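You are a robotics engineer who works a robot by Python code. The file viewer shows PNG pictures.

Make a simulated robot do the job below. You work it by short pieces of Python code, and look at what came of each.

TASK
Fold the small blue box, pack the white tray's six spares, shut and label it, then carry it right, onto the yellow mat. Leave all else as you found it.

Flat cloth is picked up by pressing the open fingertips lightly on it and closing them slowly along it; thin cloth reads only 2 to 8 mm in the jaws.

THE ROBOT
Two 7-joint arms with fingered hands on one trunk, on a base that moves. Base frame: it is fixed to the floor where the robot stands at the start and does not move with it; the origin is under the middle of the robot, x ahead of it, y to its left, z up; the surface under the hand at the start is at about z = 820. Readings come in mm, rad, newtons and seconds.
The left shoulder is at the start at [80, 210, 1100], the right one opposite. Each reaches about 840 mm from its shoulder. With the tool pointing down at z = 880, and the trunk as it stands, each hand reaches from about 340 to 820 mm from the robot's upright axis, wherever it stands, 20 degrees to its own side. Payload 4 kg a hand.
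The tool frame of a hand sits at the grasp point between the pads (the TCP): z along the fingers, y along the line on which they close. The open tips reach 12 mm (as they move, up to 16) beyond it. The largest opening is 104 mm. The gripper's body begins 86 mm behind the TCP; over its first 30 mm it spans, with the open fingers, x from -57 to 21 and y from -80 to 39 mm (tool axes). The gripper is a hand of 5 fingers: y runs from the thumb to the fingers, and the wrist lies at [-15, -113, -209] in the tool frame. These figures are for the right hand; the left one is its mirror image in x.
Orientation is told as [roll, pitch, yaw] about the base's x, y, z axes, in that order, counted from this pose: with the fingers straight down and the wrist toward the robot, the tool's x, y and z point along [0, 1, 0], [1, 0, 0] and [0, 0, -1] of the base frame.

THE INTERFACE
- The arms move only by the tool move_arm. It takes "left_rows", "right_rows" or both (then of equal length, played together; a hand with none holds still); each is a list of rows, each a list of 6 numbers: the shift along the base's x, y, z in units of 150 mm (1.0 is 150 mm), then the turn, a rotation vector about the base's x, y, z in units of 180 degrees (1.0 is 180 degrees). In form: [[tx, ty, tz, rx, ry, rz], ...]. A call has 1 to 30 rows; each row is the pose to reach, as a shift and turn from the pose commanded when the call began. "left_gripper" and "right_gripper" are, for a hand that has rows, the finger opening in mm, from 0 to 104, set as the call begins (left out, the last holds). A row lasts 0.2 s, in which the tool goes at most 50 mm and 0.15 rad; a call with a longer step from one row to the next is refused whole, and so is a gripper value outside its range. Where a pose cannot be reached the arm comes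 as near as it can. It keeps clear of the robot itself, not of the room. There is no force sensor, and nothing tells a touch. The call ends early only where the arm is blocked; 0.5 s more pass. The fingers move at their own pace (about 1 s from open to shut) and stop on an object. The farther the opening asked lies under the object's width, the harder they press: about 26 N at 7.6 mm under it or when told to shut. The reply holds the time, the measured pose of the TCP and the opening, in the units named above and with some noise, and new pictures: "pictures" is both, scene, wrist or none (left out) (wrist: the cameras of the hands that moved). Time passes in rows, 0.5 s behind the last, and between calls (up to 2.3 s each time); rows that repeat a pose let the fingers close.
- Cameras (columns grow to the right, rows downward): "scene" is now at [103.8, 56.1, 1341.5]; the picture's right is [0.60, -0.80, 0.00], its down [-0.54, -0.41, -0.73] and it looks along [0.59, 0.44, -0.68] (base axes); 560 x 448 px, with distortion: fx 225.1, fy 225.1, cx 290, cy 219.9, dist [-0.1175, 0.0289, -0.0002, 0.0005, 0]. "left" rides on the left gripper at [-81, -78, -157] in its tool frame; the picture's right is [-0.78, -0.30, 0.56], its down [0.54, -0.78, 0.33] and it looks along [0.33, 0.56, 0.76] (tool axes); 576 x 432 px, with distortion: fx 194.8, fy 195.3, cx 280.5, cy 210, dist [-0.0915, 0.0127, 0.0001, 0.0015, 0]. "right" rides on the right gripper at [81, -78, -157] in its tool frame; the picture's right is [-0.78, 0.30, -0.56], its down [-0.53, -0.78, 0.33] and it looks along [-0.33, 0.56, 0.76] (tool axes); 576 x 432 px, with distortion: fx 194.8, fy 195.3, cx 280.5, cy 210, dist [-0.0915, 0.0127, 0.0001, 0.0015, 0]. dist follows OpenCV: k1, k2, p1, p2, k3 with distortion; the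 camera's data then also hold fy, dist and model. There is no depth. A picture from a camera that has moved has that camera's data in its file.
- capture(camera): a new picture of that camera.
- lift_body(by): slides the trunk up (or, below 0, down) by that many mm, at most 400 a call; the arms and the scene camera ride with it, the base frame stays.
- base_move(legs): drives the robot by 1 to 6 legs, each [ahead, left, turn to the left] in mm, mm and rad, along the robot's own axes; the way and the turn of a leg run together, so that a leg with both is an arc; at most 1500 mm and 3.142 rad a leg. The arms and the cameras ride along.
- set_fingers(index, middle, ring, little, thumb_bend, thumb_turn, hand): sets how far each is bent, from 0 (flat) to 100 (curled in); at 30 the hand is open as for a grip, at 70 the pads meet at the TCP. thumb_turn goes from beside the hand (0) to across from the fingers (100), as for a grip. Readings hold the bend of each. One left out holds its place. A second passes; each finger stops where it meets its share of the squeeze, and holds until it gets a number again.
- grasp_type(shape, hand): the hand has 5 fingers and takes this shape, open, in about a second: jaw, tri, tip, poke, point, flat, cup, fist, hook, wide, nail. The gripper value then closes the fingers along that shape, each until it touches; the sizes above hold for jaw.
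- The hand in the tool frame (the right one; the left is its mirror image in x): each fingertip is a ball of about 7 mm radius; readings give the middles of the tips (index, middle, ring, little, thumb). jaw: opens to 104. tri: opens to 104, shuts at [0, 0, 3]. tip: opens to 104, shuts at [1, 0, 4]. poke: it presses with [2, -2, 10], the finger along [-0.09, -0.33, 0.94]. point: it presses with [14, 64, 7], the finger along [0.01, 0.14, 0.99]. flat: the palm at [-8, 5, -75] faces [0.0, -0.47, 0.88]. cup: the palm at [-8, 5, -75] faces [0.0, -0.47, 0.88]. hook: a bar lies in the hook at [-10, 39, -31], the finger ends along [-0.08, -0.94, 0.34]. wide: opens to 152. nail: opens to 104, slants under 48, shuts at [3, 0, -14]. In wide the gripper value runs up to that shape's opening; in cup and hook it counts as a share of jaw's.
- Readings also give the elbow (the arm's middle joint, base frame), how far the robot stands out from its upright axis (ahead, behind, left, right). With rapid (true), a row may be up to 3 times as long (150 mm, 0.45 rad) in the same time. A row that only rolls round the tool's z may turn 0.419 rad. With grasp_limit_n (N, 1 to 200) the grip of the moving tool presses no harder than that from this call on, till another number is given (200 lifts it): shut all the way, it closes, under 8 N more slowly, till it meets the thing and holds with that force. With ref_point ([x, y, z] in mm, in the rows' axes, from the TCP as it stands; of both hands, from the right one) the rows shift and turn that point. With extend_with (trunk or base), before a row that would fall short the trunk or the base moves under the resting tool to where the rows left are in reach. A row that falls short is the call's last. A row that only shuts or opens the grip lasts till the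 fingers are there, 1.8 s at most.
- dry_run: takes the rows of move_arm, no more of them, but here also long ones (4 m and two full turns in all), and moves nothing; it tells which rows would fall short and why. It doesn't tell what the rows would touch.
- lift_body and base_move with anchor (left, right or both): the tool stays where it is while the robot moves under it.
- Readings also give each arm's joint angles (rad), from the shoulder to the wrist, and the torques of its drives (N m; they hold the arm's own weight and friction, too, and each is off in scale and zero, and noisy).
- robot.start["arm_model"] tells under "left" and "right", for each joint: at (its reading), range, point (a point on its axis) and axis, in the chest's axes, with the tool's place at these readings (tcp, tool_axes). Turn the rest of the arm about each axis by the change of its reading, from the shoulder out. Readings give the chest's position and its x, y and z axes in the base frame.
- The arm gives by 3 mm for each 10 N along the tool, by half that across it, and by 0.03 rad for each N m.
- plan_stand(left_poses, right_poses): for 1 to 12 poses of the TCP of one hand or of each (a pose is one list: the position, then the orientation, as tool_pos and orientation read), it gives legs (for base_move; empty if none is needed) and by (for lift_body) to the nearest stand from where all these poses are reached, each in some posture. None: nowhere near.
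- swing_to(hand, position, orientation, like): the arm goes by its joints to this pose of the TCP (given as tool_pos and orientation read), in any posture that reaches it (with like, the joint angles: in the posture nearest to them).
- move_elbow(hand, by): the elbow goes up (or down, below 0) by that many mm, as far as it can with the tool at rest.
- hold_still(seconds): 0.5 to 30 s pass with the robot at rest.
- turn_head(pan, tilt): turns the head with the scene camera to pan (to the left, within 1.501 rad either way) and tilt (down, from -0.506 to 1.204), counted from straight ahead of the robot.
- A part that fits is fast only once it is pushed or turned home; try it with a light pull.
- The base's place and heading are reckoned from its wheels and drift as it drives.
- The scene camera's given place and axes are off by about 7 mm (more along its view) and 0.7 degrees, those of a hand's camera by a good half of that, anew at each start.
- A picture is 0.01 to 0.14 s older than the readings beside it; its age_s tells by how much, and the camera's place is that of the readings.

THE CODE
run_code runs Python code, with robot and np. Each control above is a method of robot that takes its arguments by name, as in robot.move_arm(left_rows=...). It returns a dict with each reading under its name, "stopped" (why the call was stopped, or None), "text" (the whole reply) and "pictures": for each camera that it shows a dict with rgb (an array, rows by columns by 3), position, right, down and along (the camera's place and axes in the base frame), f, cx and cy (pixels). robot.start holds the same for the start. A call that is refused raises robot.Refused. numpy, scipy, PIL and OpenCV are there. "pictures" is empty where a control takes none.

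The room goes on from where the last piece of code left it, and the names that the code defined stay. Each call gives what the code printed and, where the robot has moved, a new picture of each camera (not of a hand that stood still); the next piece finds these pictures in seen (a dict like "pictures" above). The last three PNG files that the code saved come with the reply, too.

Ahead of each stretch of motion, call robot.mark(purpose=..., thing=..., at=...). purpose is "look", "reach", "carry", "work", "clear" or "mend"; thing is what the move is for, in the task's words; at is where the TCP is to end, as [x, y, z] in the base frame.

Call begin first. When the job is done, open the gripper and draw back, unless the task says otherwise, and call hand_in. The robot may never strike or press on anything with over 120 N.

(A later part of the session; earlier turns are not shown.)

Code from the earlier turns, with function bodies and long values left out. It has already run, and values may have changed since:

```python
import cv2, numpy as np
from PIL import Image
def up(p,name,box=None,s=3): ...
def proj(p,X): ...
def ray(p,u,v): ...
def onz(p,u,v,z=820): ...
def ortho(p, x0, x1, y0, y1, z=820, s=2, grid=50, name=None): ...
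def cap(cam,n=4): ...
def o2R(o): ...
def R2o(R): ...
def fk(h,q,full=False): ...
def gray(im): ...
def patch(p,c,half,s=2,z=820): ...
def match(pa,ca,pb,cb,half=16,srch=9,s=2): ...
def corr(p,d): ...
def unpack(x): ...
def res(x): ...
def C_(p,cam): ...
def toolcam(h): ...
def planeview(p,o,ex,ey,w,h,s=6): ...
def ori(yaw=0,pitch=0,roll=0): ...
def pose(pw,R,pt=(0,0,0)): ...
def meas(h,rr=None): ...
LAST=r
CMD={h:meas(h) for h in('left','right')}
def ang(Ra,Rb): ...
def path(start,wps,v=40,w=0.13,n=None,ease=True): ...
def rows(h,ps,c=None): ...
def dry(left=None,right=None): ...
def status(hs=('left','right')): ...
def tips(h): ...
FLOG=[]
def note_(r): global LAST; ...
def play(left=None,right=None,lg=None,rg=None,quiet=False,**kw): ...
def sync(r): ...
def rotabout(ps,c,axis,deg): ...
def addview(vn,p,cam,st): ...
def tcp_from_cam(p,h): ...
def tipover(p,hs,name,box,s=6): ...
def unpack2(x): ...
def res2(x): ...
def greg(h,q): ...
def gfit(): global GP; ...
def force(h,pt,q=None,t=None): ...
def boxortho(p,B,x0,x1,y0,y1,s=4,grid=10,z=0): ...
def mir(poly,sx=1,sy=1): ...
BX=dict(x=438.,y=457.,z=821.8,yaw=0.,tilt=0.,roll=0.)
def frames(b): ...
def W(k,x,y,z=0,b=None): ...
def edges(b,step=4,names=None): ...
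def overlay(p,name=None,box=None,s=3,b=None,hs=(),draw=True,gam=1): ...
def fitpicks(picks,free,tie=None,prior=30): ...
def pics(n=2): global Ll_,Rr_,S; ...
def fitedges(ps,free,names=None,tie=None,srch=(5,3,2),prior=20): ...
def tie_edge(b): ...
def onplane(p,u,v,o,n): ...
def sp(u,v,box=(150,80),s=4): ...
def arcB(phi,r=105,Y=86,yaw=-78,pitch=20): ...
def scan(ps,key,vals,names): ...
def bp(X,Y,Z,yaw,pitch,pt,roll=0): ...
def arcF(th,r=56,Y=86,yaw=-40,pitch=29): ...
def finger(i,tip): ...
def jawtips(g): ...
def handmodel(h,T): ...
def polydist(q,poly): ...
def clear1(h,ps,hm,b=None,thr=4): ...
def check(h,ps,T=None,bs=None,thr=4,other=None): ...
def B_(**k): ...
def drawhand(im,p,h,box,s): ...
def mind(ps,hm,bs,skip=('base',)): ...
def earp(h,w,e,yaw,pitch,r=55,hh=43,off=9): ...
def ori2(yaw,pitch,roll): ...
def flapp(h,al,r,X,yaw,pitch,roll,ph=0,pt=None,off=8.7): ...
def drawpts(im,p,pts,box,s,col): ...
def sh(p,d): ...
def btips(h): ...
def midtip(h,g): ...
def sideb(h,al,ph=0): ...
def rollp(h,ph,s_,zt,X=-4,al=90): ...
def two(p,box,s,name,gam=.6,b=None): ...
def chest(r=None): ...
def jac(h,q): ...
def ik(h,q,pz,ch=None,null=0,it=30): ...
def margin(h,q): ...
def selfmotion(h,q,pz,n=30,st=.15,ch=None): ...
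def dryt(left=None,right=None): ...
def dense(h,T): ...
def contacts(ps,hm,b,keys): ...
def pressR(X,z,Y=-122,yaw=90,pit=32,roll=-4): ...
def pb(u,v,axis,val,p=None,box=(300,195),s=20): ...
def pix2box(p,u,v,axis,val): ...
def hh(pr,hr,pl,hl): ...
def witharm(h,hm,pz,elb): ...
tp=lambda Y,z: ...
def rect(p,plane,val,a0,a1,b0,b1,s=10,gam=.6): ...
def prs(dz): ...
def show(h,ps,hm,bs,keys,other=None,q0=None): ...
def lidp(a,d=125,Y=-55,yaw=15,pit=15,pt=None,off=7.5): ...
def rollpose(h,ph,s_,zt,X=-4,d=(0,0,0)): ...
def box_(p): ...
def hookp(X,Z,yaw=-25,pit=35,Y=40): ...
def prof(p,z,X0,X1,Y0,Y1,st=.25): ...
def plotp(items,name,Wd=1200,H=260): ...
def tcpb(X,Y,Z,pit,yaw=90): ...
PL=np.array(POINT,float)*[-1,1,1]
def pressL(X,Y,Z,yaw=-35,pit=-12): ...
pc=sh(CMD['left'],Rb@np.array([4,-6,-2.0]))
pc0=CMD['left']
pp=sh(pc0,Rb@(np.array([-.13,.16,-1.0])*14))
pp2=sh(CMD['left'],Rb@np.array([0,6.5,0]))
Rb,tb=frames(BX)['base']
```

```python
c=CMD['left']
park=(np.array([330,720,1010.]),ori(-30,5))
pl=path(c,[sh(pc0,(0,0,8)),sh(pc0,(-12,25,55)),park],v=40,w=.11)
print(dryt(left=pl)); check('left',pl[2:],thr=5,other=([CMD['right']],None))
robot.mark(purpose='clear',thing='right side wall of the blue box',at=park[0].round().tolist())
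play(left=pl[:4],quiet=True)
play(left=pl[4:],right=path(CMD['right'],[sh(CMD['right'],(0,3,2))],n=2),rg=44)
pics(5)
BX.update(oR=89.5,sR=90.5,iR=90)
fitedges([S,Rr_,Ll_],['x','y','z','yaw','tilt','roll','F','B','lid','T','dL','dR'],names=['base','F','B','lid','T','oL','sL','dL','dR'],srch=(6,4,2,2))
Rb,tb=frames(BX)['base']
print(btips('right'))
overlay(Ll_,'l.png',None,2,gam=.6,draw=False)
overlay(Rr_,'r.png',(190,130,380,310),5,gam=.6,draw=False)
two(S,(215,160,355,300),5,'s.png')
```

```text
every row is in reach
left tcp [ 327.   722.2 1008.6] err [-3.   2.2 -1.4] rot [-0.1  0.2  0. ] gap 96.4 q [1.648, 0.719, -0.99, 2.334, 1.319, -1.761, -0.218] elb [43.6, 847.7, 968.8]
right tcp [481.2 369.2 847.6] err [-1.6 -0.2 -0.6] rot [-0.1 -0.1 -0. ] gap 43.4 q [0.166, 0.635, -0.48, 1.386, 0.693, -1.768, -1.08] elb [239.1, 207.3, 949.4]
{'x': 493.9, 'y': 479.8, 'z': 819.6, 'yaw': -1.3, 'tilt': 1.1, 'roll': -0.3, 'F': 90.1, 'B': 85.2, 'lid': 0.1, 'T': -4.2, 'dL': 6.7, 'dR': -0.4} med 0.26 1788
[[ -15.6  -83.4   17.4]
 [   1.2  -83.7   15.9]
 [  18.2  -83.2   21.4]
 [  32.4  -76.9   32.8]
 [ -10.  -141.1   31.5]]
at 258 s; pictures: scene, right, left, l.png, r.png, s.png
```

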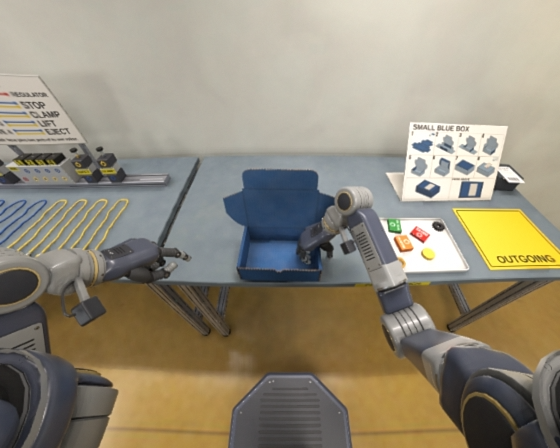

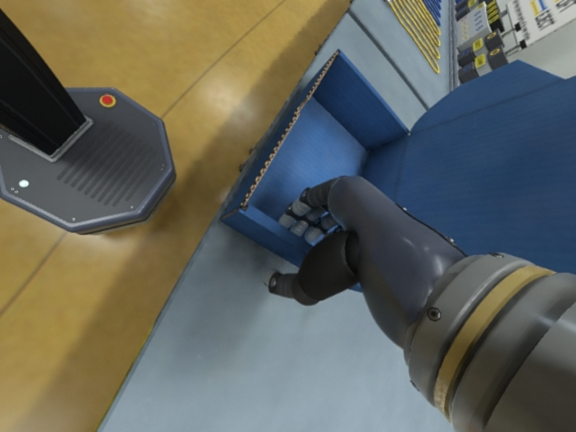

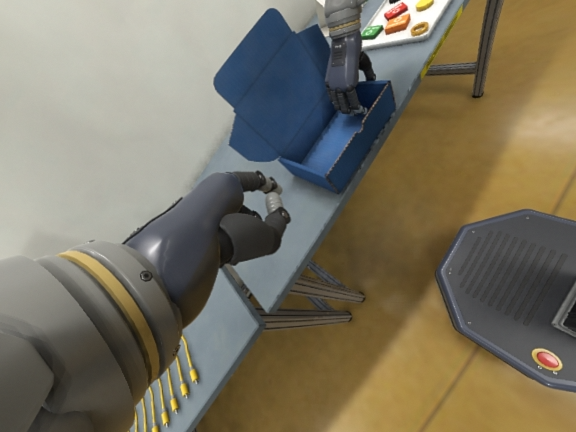

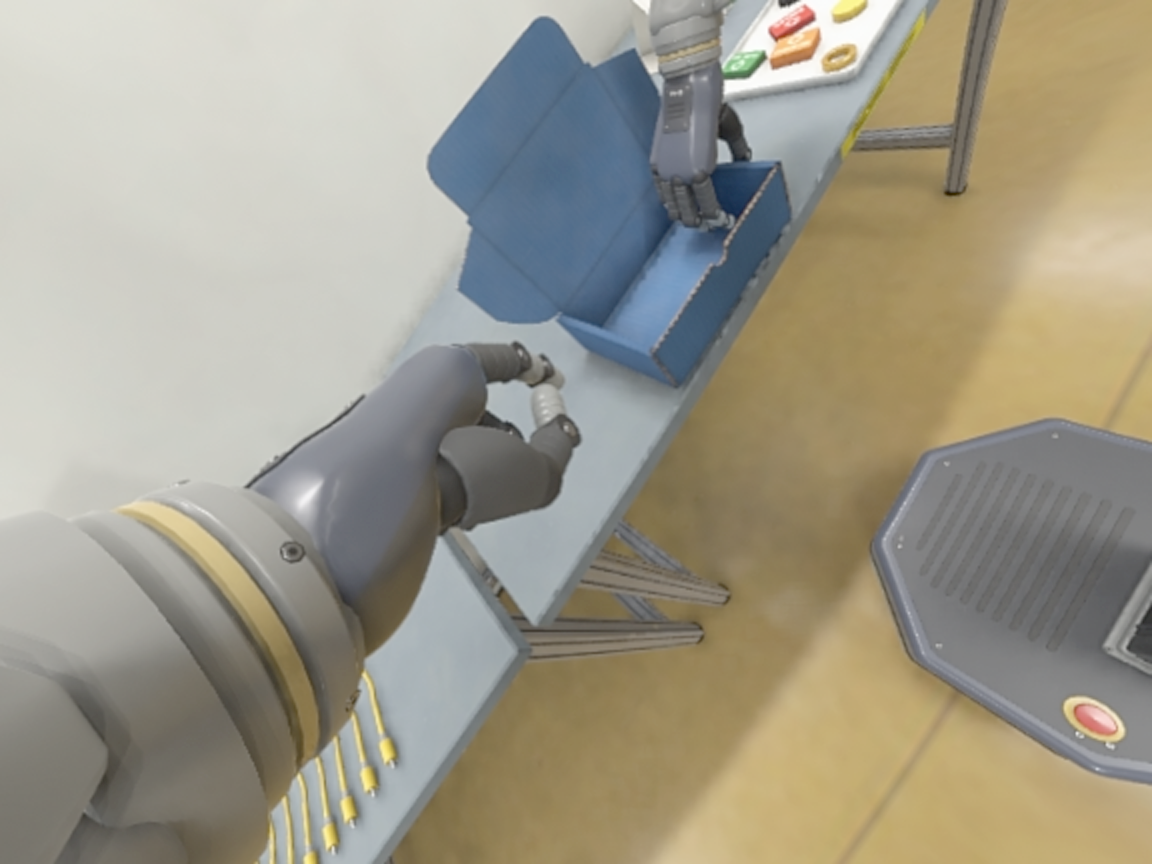

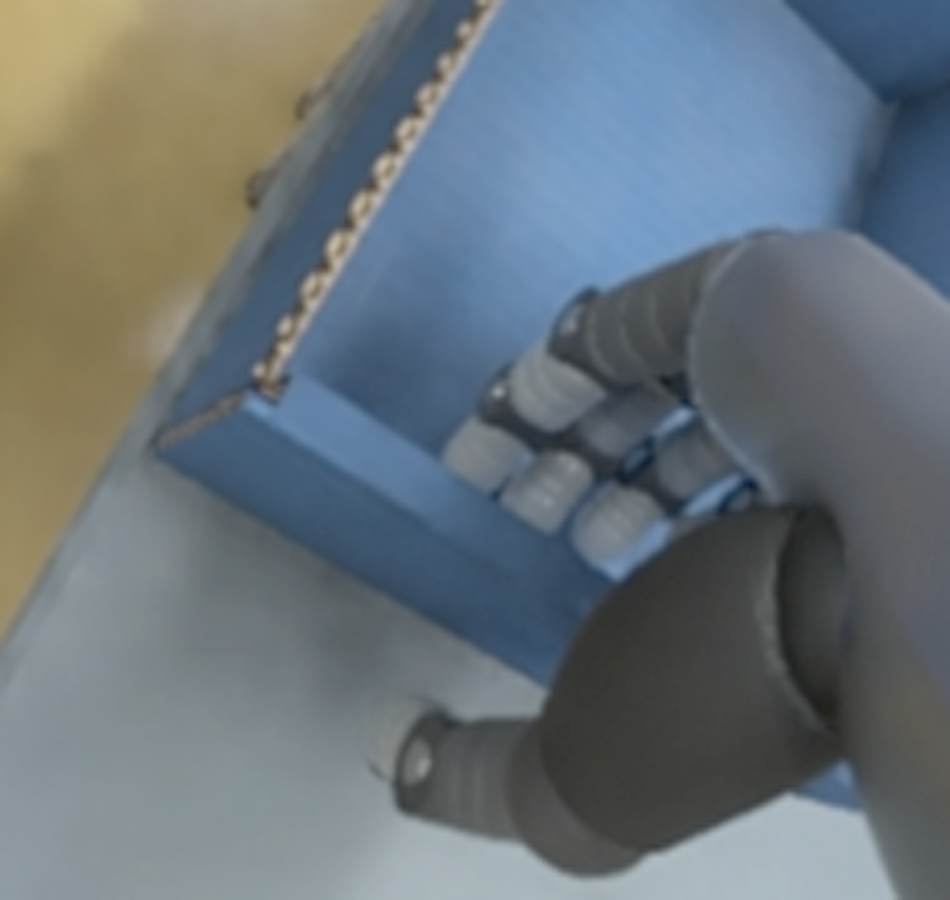

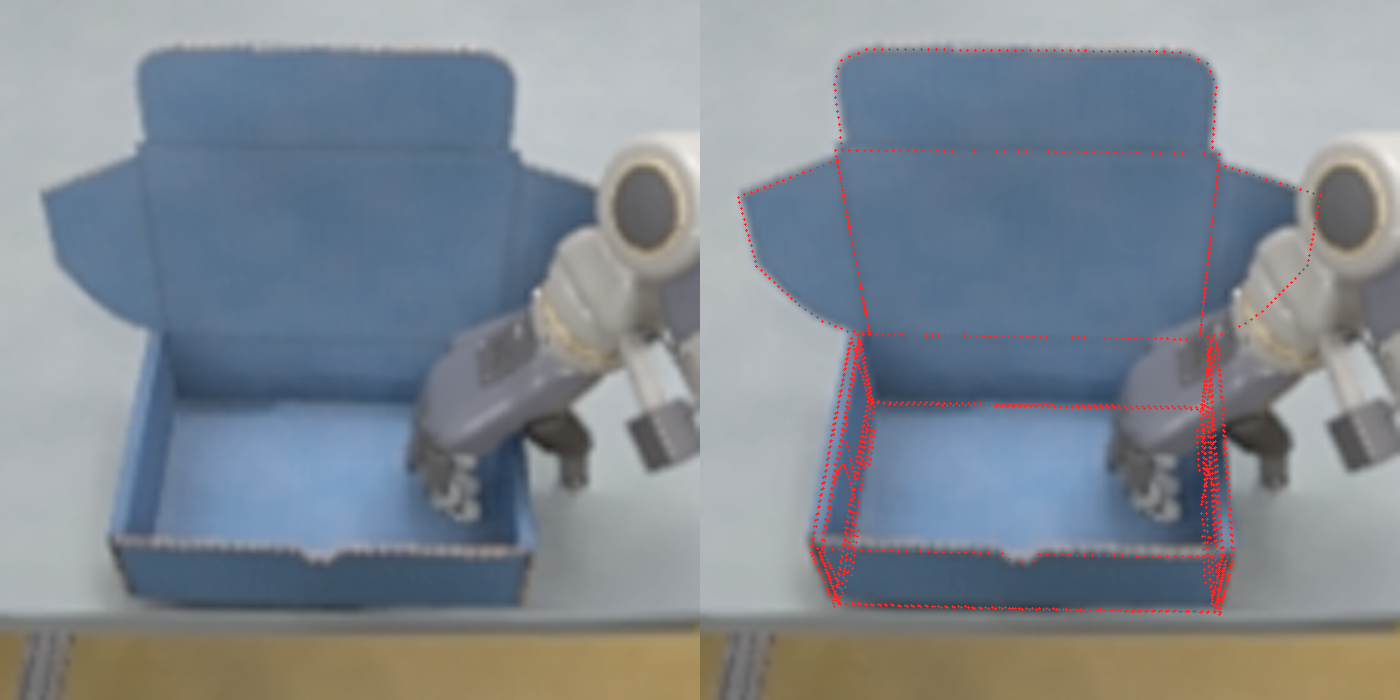

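```python
pics(8)
Image.fromarray(rect(Ll_,'Y',-107.5,-80,80,-10,80,7)).save('c.png')
overlay(S,'s.png',(370,200,490,290),9,draw=False)
overlay(Ll_,'l.png',(340,0,470,60),9,draw=False)
```

```text
at 258 s; pictures: c.png, s.png, l.png
```

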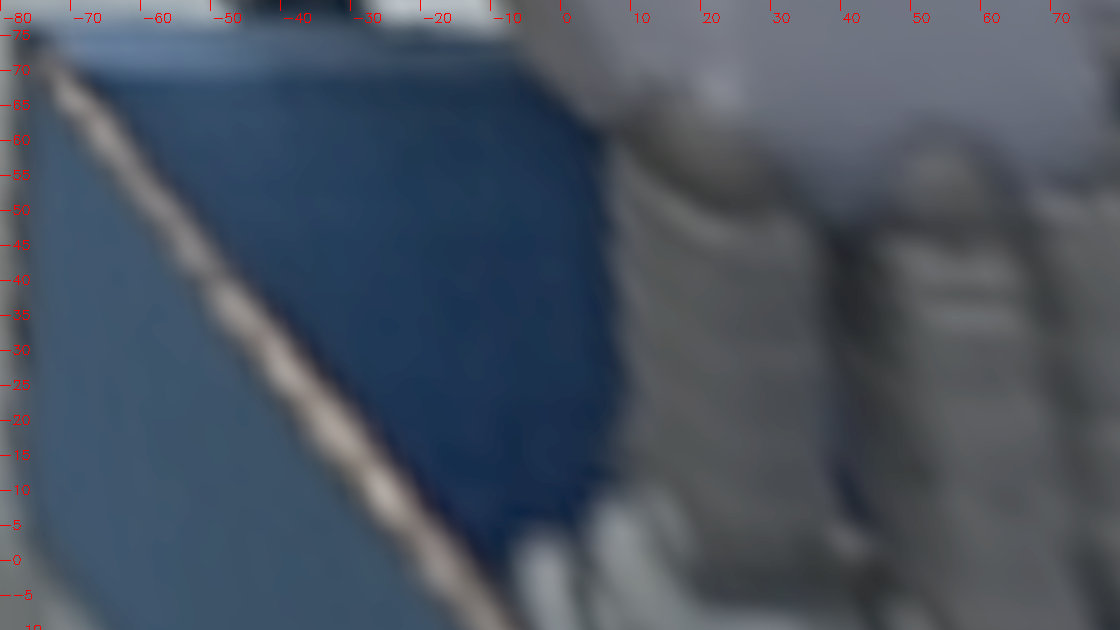

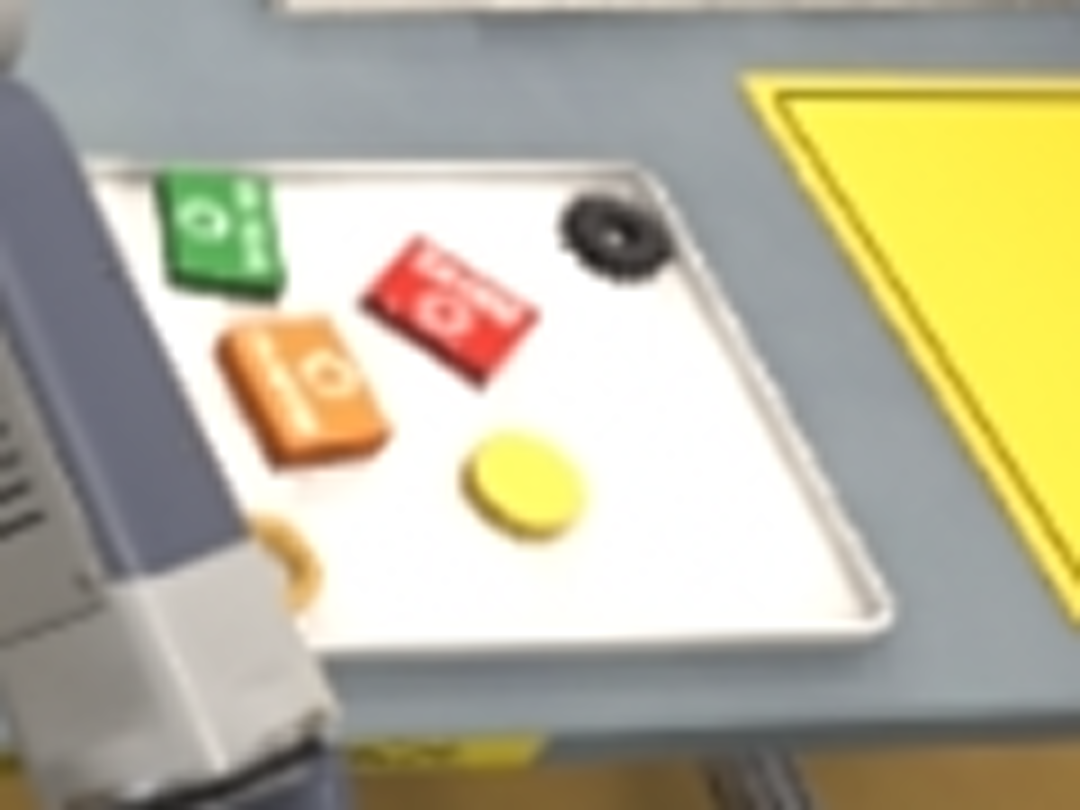

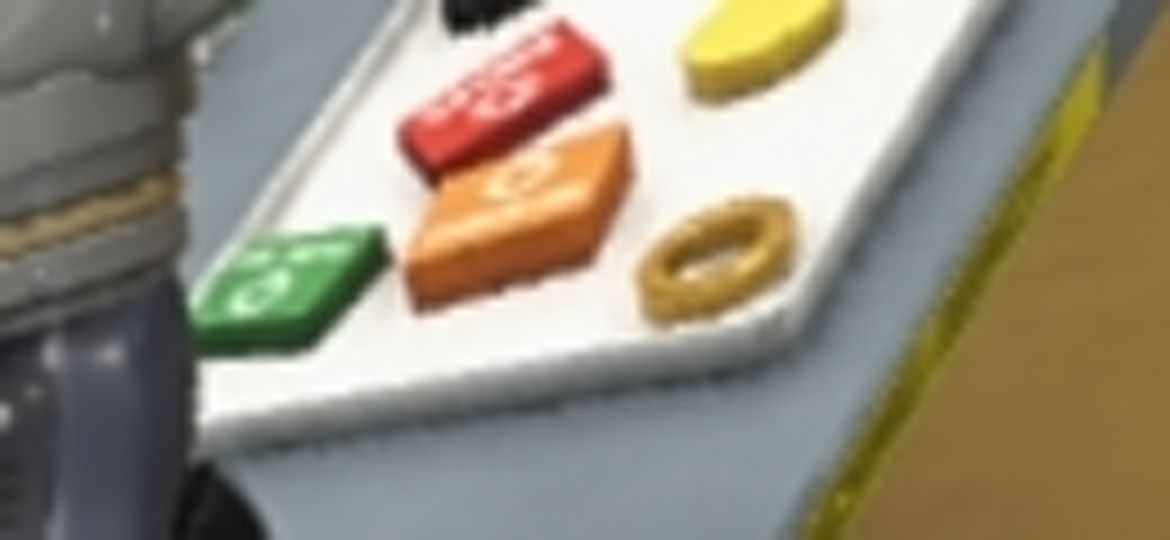

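```python
S0,L0=S,Ll_
a=ortho(S0,430,700,-140,160,z=835,s=2.4); b=ortho(L0,430,700,-140,160,z=835,s=2.4)
Image.fromarray(np.hstack([a,b])).save('a.png')
print({k:LAST[k] for k in LAST if 'base' in k or 'chest' in k or 'stands' in k or 'trunk' in k})
```

```text
{'trunk travel left (down, up)': [-575.0, 265.0], 'stands out': [547.0, 270.0, 472.0, 307.0], 'chest position': [0.7, 454.1, 1200.6], 'chest axes': [[1.0, 0.003, -0.0022], [-0.003, 1.0, -0.0005], [0.0022, 0.0006, 1.0]]}
at 258 s; pictures: a.png
```

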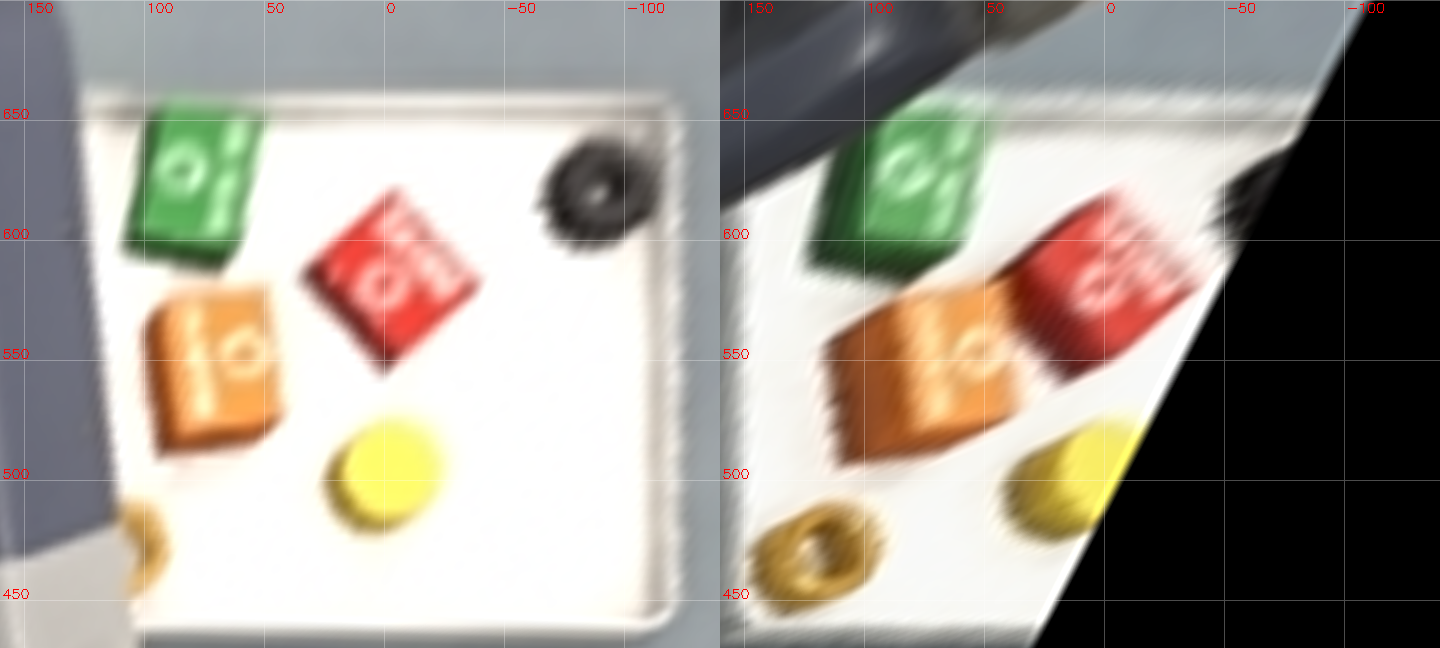

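```python
print({(f[0],f[1]) for f in FLOG})
def P_(x,y,z,yaw,pit=0): return (np.array([x,y,z],float),ori(yaw,pit))
def testseq(d,seq,h='right'):
    ps=[sh(p,-np.array(d,float)) for p in seq]
    pl=path(CMD[h],ps,v=45,w=.14,ease=False)
    # long rows allowed: thin out
    pl=pl[2::3]+[pl[-1]]
    q=np.array(LAST[h+'_joint angles']); out=[]
    return dryt(**{h:ps})
seq=[P_(490,370,960,90),P_(548,74,900,96),P_(548,74,835,96),P_(548,74,930,96),P_(492,430,940,90),P_(492,430,835,90),P_(492,430,940,90),P_(628,84,900,78),P_(628,84,832,78),P_(560,300,940,85),P_(492,530,940,90),P_(492,530,835,90),P_(492,530,940,90),P_(583,0,900,45),P_(583,0,832,45),P_(492,480,940,0),P_(492,480,835,0),P_(492,480,940,0),P_(618,-87,900,40),P_(618,-87,832,40)]
for d in [(40,-200,0),(60,-190,-50),(60,-230,-50),(40,-160,-50),(60,-200,-100)]:
    print(d,testseq(d,seq[:10]),'|',testseq(d,[seq[0]]+seq[10:]))
```

```text
{('right', 'jaw'), ('left', 'wide'), ('left', 'flat'), ('right', 'poke'), ('right', 'point'), ('left', 'poke'), ('left', 'point'), ('right', 'wide'), ('right', 'flat')}
(40, -200, 0) every row is in reach | right hand would fall short: row 8, 9 (row 8: the arm would meet the other arm; short by 99.0 mm and 0.0 rad; another posture of the arm reaches the last pose; with exten
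(60, -190, -50) every row is in reach | right hand would fall short: row 8, 9 (row 8: the arm would meet the other arm; short by 41.0 mm and 0.0 rad; another posture of the arm reaches the last pose; with exten
(60, -230, -50) every row is in reach | right hand would fall short: row 8, 9 (row 8: the arm would meet the other arm; short by 82.0 mm and 0.0 rad; another posture of the arm reaches the last pose; with exten
(40, -160, -50) every row is in reach | every row is in reach
(60, -200, -100) every row is in reach | right hand would fall short: row 8 (row 8: the arm would meet the other arm; short by 10.0 mm and 0.0 rad; another posture of the arm reaches the last pose; with extend_w
at 258 s; pictures: scene
```

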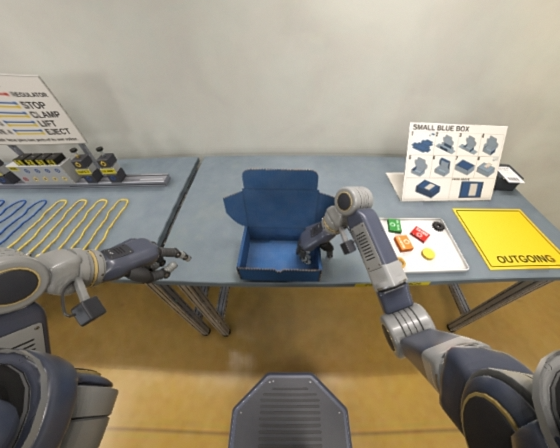

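```python
c=CMD['right']
tgt=P_(503,272,945,94)
pr=path(c,[sh(c,(0,0,35)),(c[0]+[0,-4,72],ori(90,-6)),tgt],v=36,w=.11)
pl=path(CMD['left'],[(np.array([300,880,1010.]),ori(-10,8))],n=len(pr))
print(dryt(left=pl,right=pr)); check('right',pr,thr=4)
robot.mark(purpose='reach',thing='orange bearing spare on the white tray',at=[543,82,945])
play(right=pr,left=pl)
r=sync(robot.base_move(legs=[[40,-190,0]])); print(r['text'][:900])
note_(robot.grasp_type(shape='tri',hand='right')); print(LAST['right_fingertips'],LAST['right_finger_gap'])
pics(5)
overlay(Rr_,'r.png',None,2,draw=False)
overlay(S,'s.png',None,2,draw=False)
```

```text
every row is in reach
left tcp [ 298.   880.7 1009.7] err [-2.   0.7 -0.3] rot [-0.1 -0.  -0.1] gap 96.4 q [1.791, 0.639, -0.63, 2.07, 1.264, -1.887, -0.508] elb [28.1, 819.4, 950.2]
right tcp [503.4 270.6 945.7] err [ 0.4 -1.4  0.7] rot [ 0.3 -0.1  0.1] gap 43.4 q [0.529, 0.909, -0.581, 1.288, 1.21, -1.922, -1.241] elb [270.4, 119.8, 1004.3]
time_s: 262.3
left_tool_pos: [337.3, 693.3, 1010.0]
left_orientation: [0.0, -0.14, -0.174]
left_finger_gap: 96.4
left_shape: point
left_bend: [29.0, 100.0, 100.0, 100.0, 99.0, 87.0]
left_fingertips: [[-14.3, 62.6, -0.7], [9.1, -6.9, -59.0], [24.0, -10.3, -61.9], [36.6, -10.2, -67.2], [-16.6, 31.3, -27.6]]
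left_joint angles: [1.791, 0.641, -0.632, 2.072, 1.264, -1.887, -0.506]
left_joint torques: [0.7, 8.07, 1.73, 2.66, 0.57, 0.66, -0.19]
left_elbow: [69.5, 630.3, 952.3]
right_tool_pos: [544.1, 83.1, 946.1]
right_orientation: [0.0, 0.002, 1.646]
right_finger_gap: 43.4
right_shape: wide
right_bend: [53.0, 53.0, 53.0, 53.0, 53.0, 100.0]
right_fingertips: [[6.0, 29.2, 3.9], [-10.9, 29.2, 5.1], [-27.8, 28.5, -0.6], [-41.8, 32.2, -13.4], [0.3, -30.3, 2.9]]
right_joint angles: [0.527, 0.909, -0.583, 1.288, 1.204, -1.923, -1.237]
right_joint torques: [0.33, 11.23, 2.55, 4.78, 0.88, 0.29, 0.09]
r
[[9.2, 56.7, 4.1], [-8.9, 57.5, 4.5], [-24.8, -7.2, -52.8], [-36.2, -8.9, -57.6], [-0.6, -58.5, 2.9]] 103.0
at 263 s; pictures: scene, right, left, r.png, s.png
```

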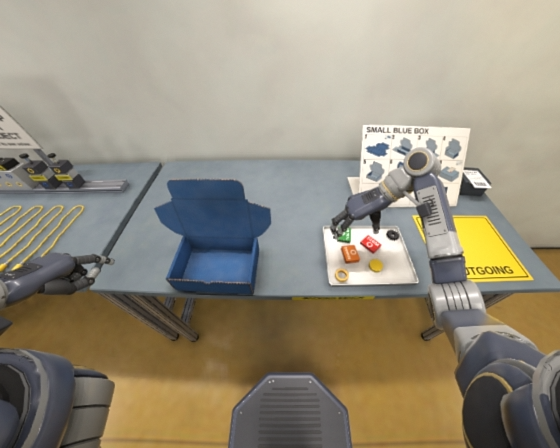

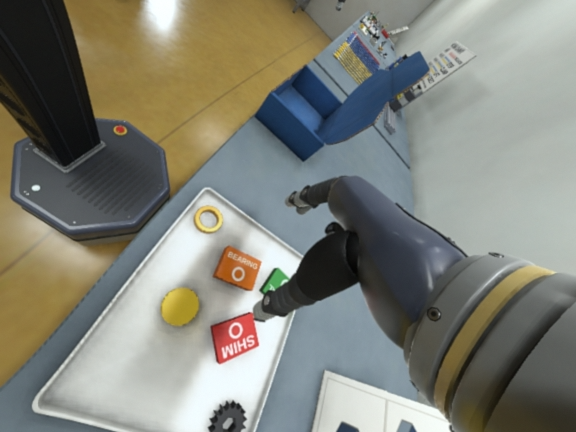

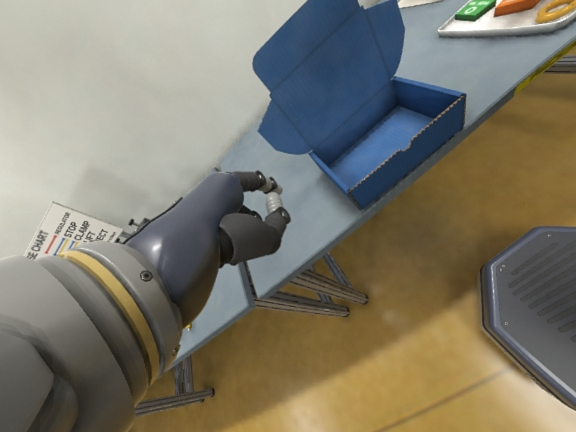

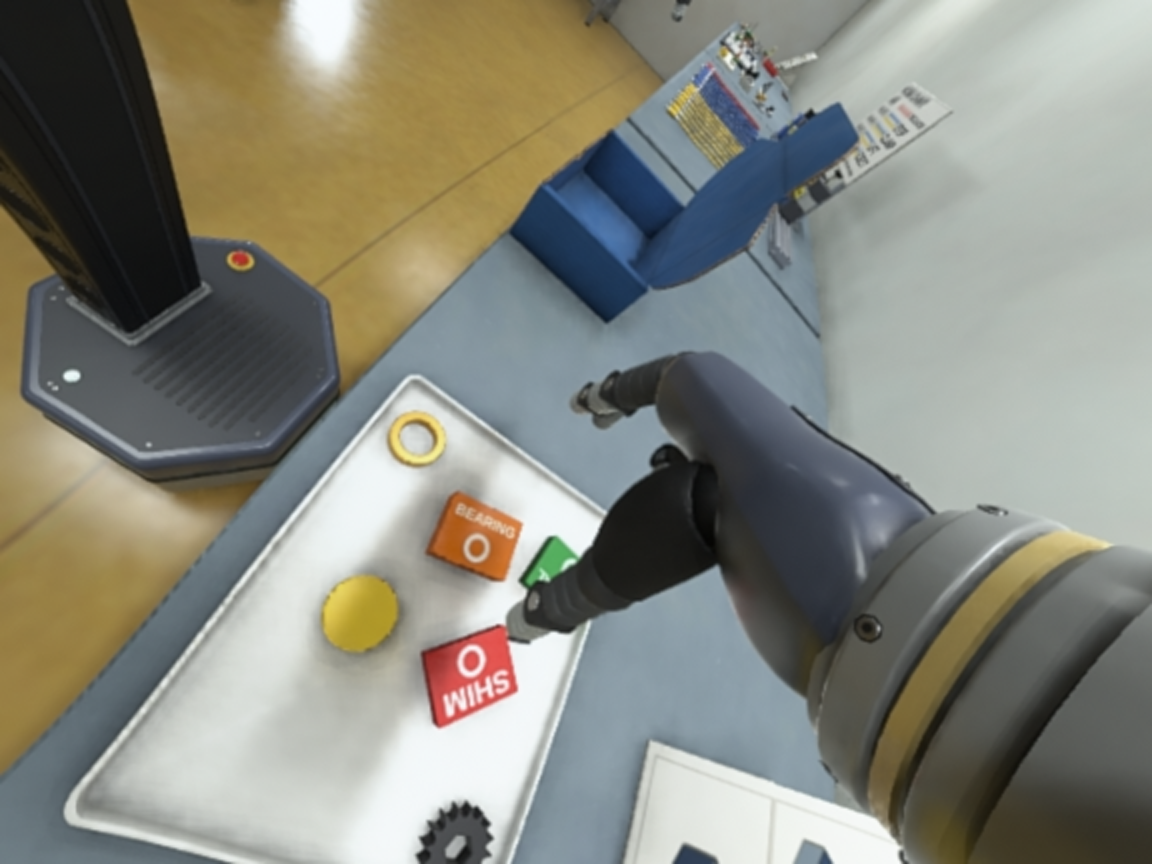

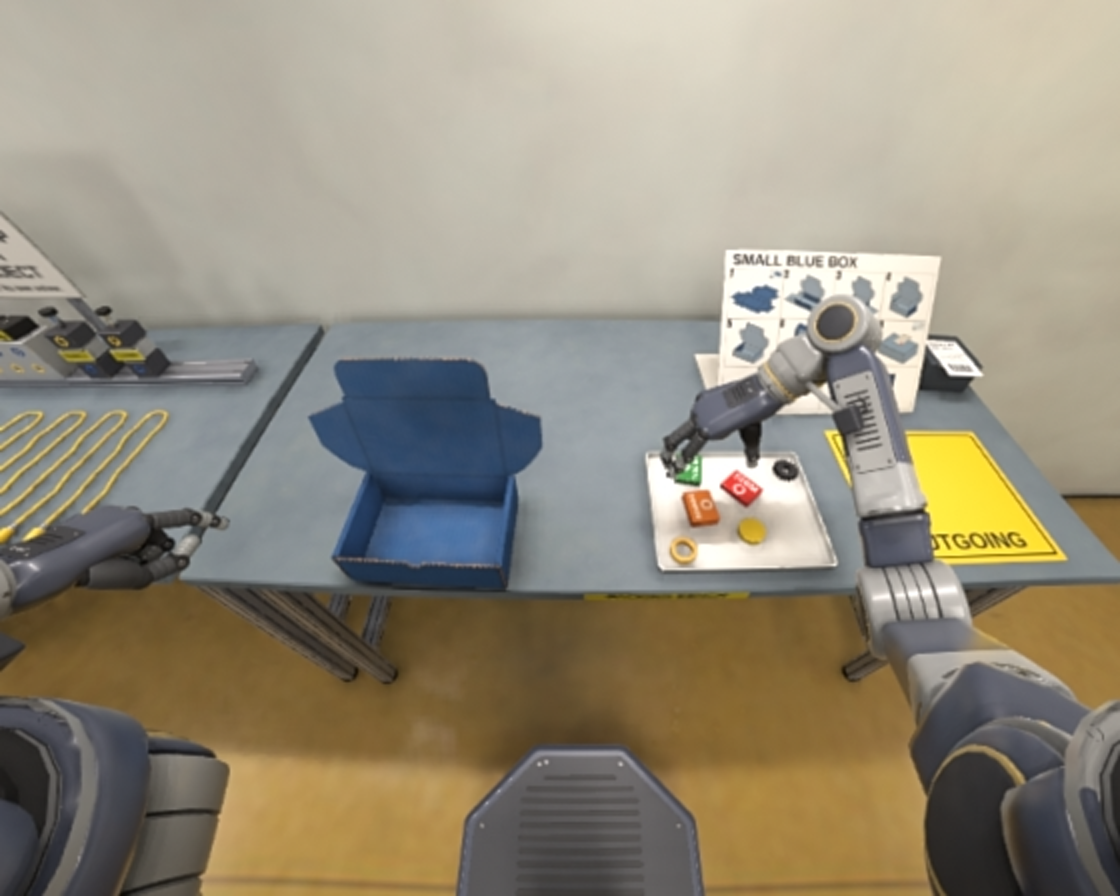

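```python
pics(8)
S1,R1,L1=S,Rr_,Ll_
print(S1['position'],R1['position'],L1['position'])
ortho(R1,425,675,-130,165,z=833,s=4,grid=20,name='a.png')
ortho(S1,425,675,-130,165,z=833,s=4,grid=20,name='b.png')
overlay(L1,'l.png',(430,0,576,50),8,draw=False)
```

```text
[ 157.0442  263.8076 1432.6054] [ 464.6226   -3.3921 1101.9462] [ 220.9661  629.9442 1159.1865]
at 263 s; pictures: a.png, b.png, l.png
```

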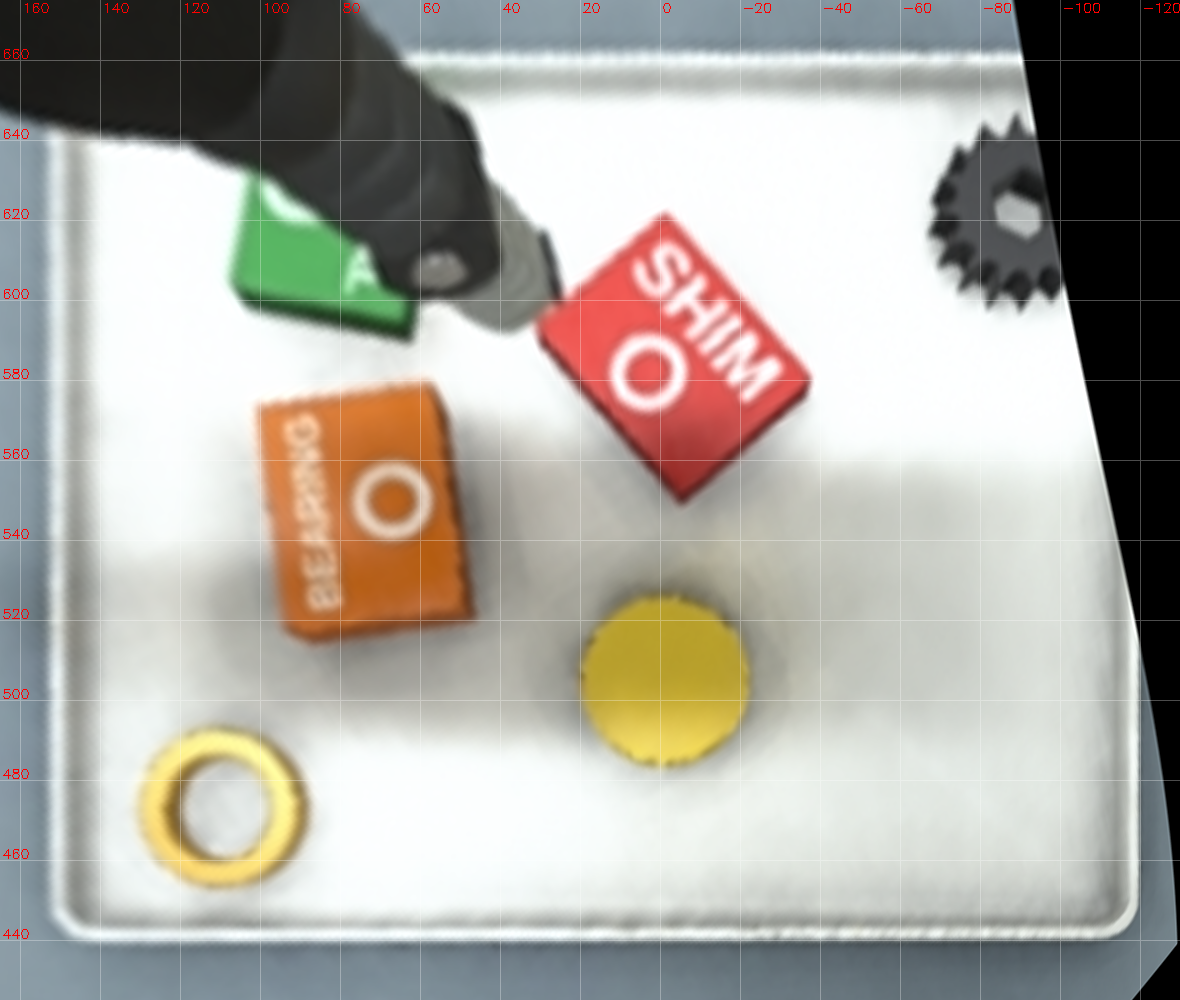

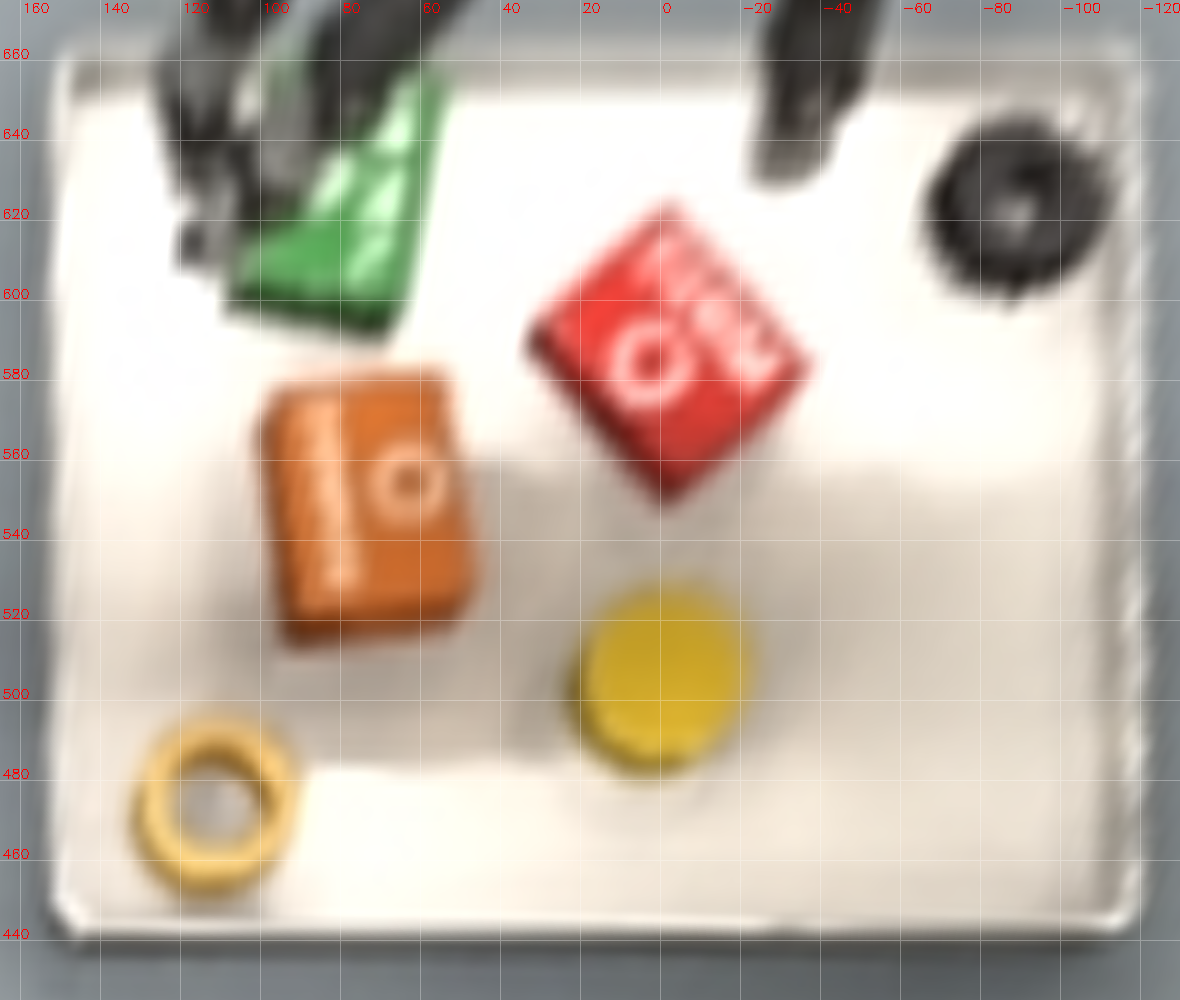

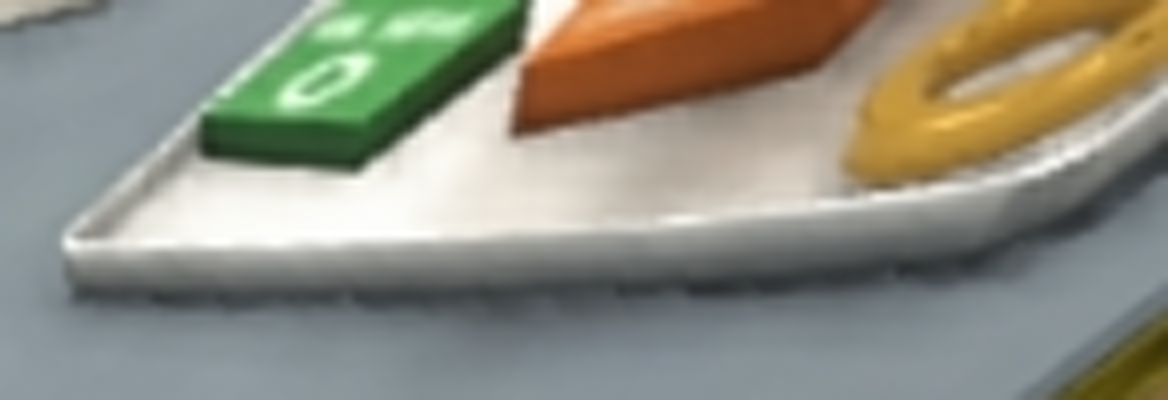

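```python
BX.update(z=821.9,tilt=0,roll=0)
fitedges([S1,R1,L1],['x','y','yaw','F','B','lid','T','dL','dR'],srch=(6,4,2,2))
Rb,tb=frames(BX)['base']
two(S1,(140,165,290,305),4,'s.png'); two(R1,(245,40,440,175),3,'r.png')
def tritips(g):
    T=jawtips(g); T[0,0]=8; T[1,0]=-9.5; T[2]=[-24.5,-10,-60]; T[3]=[-37,-10,-64]; return T
for Y,yaw,g,X in((-52,90,53,8),(47,90,54,8),(-2.5,0,63,2)):
    p=bp(X,Y,13.5,yaw,0,[0,0,0]); print(Y,contacts(p,handmodel('right',tritips(g)),BX,['iL','iR','sL','sR','F','B','lid','dR']))
```

```text
{'x': 492.9, 'y': 481.8, 'yaw': -1.1, 'F': 90.8, 'B': 87.6, 'lid': -2.4, 'T': -1.5, 'dL': 5.2, 'dR': 0.4} med 0.31 3186
-52 {'iL': ('midP', 96.5, [18.0, 3.0, 49.0]), 'iR': ('thenar', 4.3, [6.0, -89.0, 76.0]), 'sL': ('midP', 98.4, [18.0, 3.0, 49.0]), 'sR': ('thenar', 4.3, [6.0, -89.0, 76.0]), 'F': ('palm', 61.2, [-0.0, -38.0, 92.0]), 'B': ('litP', 17.9, [49.0, -44.0, 72.0]), 'lid': ('palm', 12.1, [51.0, -46.0, 92.0]), 'dR': ('wrist', 6.2, [43.0, -165.0, 223.0])}
47 {'iL': ('midP', -2.4, [18.0, 102.0, 49.0]), 'iR': ('cuff', 94.6, [23.0, -21.0, 162.0]), 'sL': ('midP', 8.5, [19.0, 92.0, 62.0]), 'sR': ('cuff', 94.6, [23.0, -21.0, 162.0]), 'F': ('palm', 61.2, [-0.0, 61.0, 92.0]), 'B': ('litP', 17.9, [49.0, 55.0, 72.0]), 'lid': ('wrist', -3.5, [43.0, -66.0, 223.0]), 'dR': ('wrist', 11.3, [43.0, -66.0, 223.0])}
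-2.5 {'iL': ('palm', 90.9, [16.0, 6.0, 92.0]), 'iR': ('palm', 52.0, [8.0, -46.0, 92.0]), 'sL': ('palm', 90.9, [16.0, 6.0, 92.0]), 'sR': ('palm', 52.0, [8.0, -46.0, 92.0]), 'F': ('thenar', 22.4, [-35.0, -0.0, 76.0]), 'B': ('midP', 8.0, [59.0, -13.0, 51.0]), 'lid': ('midP', 15.1, [59.0, -13.0, 51.0]), 'dR': ('litP', 76.2, [15.0, -45.0, 82.0])}
at 263 s; pictures: s.png, r.png
```

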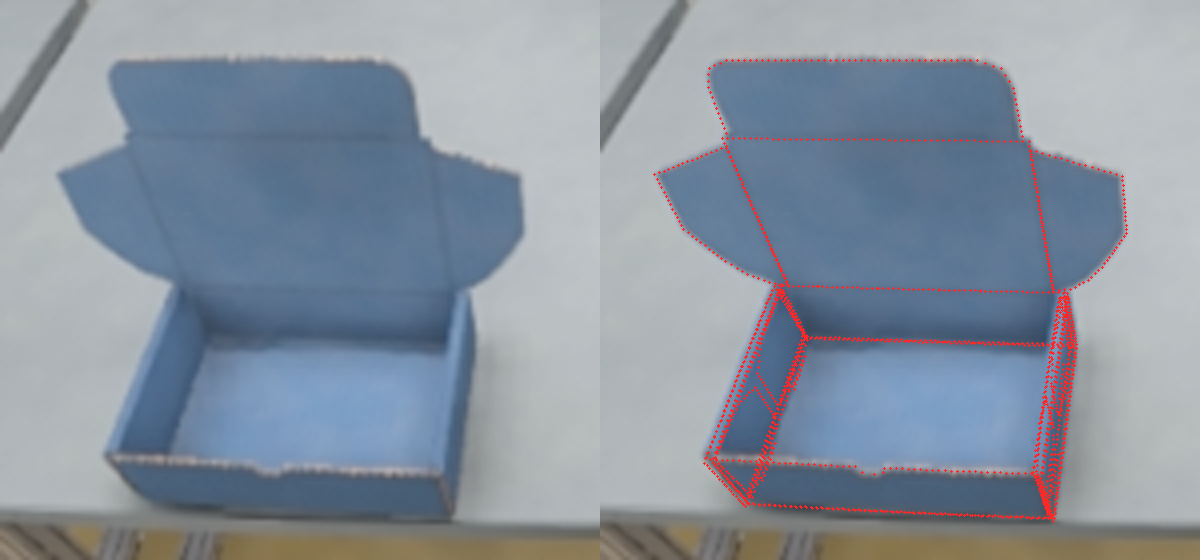

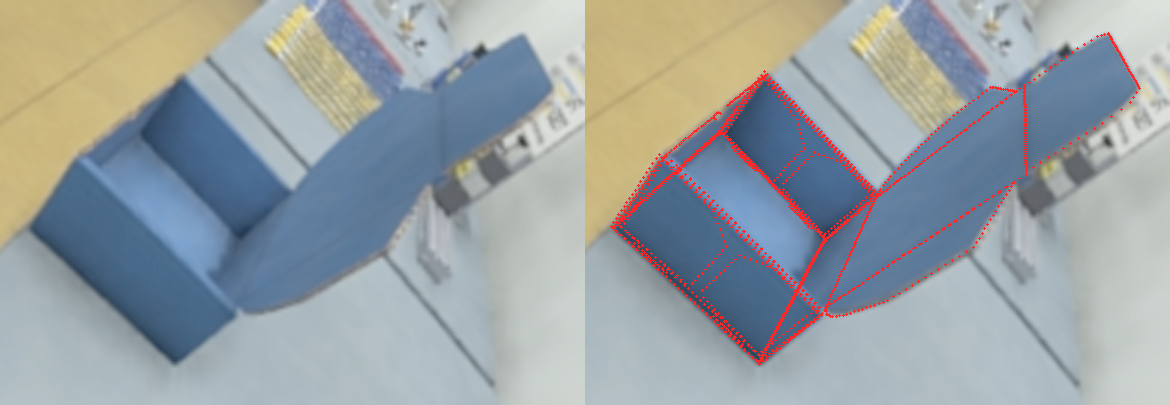

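```python
PARTS={'orange':dict(c=(547.3,73.8),yaw=96.3,w=43,z=837),'green':dict(c=(622.5,78.7),yaw=79,w=44.5,z=835.8),'red':dict(c=(586.4,-3.1),yaw=42,w=55,z=835.8),
       'yellow':dict(c=(504.7,-1),yaw=50,w=42.5,z=835.8),'ring':dict(c=(473,109.5),yaw=58,w=40,z=834.5),'gear':dict(c=(623.8,-89.2),yaw=0,w=47,z=835)}
def gp(n,dz=0): q=PARTS[n]; return P_(q['c'][0],q['c'][1],q['z']+dz,q['yaw'])
def plc(X,Y,Z,yaw): return bp(X,Y,Z,yaw,0,[0,0,0])
g=gp('orange')
pr=path(CMD['right'],[gp('orange',45),g],v=26)
car=path(g,[gp('orange',35),P_(520,190,915,92),plc(-12,-120,112,87),plc(-8,-56,92,88),plc(-6,-53,50,89),plc(-6,-53,14.3,89)],v=38)
print(len(pr),len(car),dryt(right=pr+car)); check('right',car,T=tritips(43),thr=6)
robot.mark(purpose='reach',thing='orange bearing spare',at=g[0].round().tolist())
play(right=pr,rg=58)
play(right=[g],rg=0,grasp_limit_n=12)
print(tips('right').round(1))
pics(2); overlay(Rr_,'r.png',(180,130,400,330),4,draw=False)
```

```text
5 15 every row is in reach
r 14 {'base': ('idxTIP', 2.3), 'sR': ('thenar', 4.3), 'iR': ('thenar', 4.3), 'table': ('idxTIP', 4.2)}
right tcp [546.7  76.3 836.3] err [-0.6  2.5 -0.7] rot [-0.2  0.3 -0. ] gap 60.2 q [0.576, 0.785, -0.716, 1.124, 1.143, -1.733, -1.491] elb [284.7, -65.9, 976.6]
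right tcp [546.8  76.2 836.4] err [-0.5  2.4 -0.6] rot [-0.2  0.3 -0.1] gap 38.9 q [0.576, 0.785, -0.716, 1.124, 1.143, -1.733, -1.489] elb [284.7, -65.9, 976.6]
[[536.6 100.1 832. ]
 [552.8 102.6 832.7]
 [572.4  71.3 893.2]
 [583.1  72.9 899.2]
 [550.4  47.7 833.6]]
at 266 s; pictures: scene, right, r.png
```

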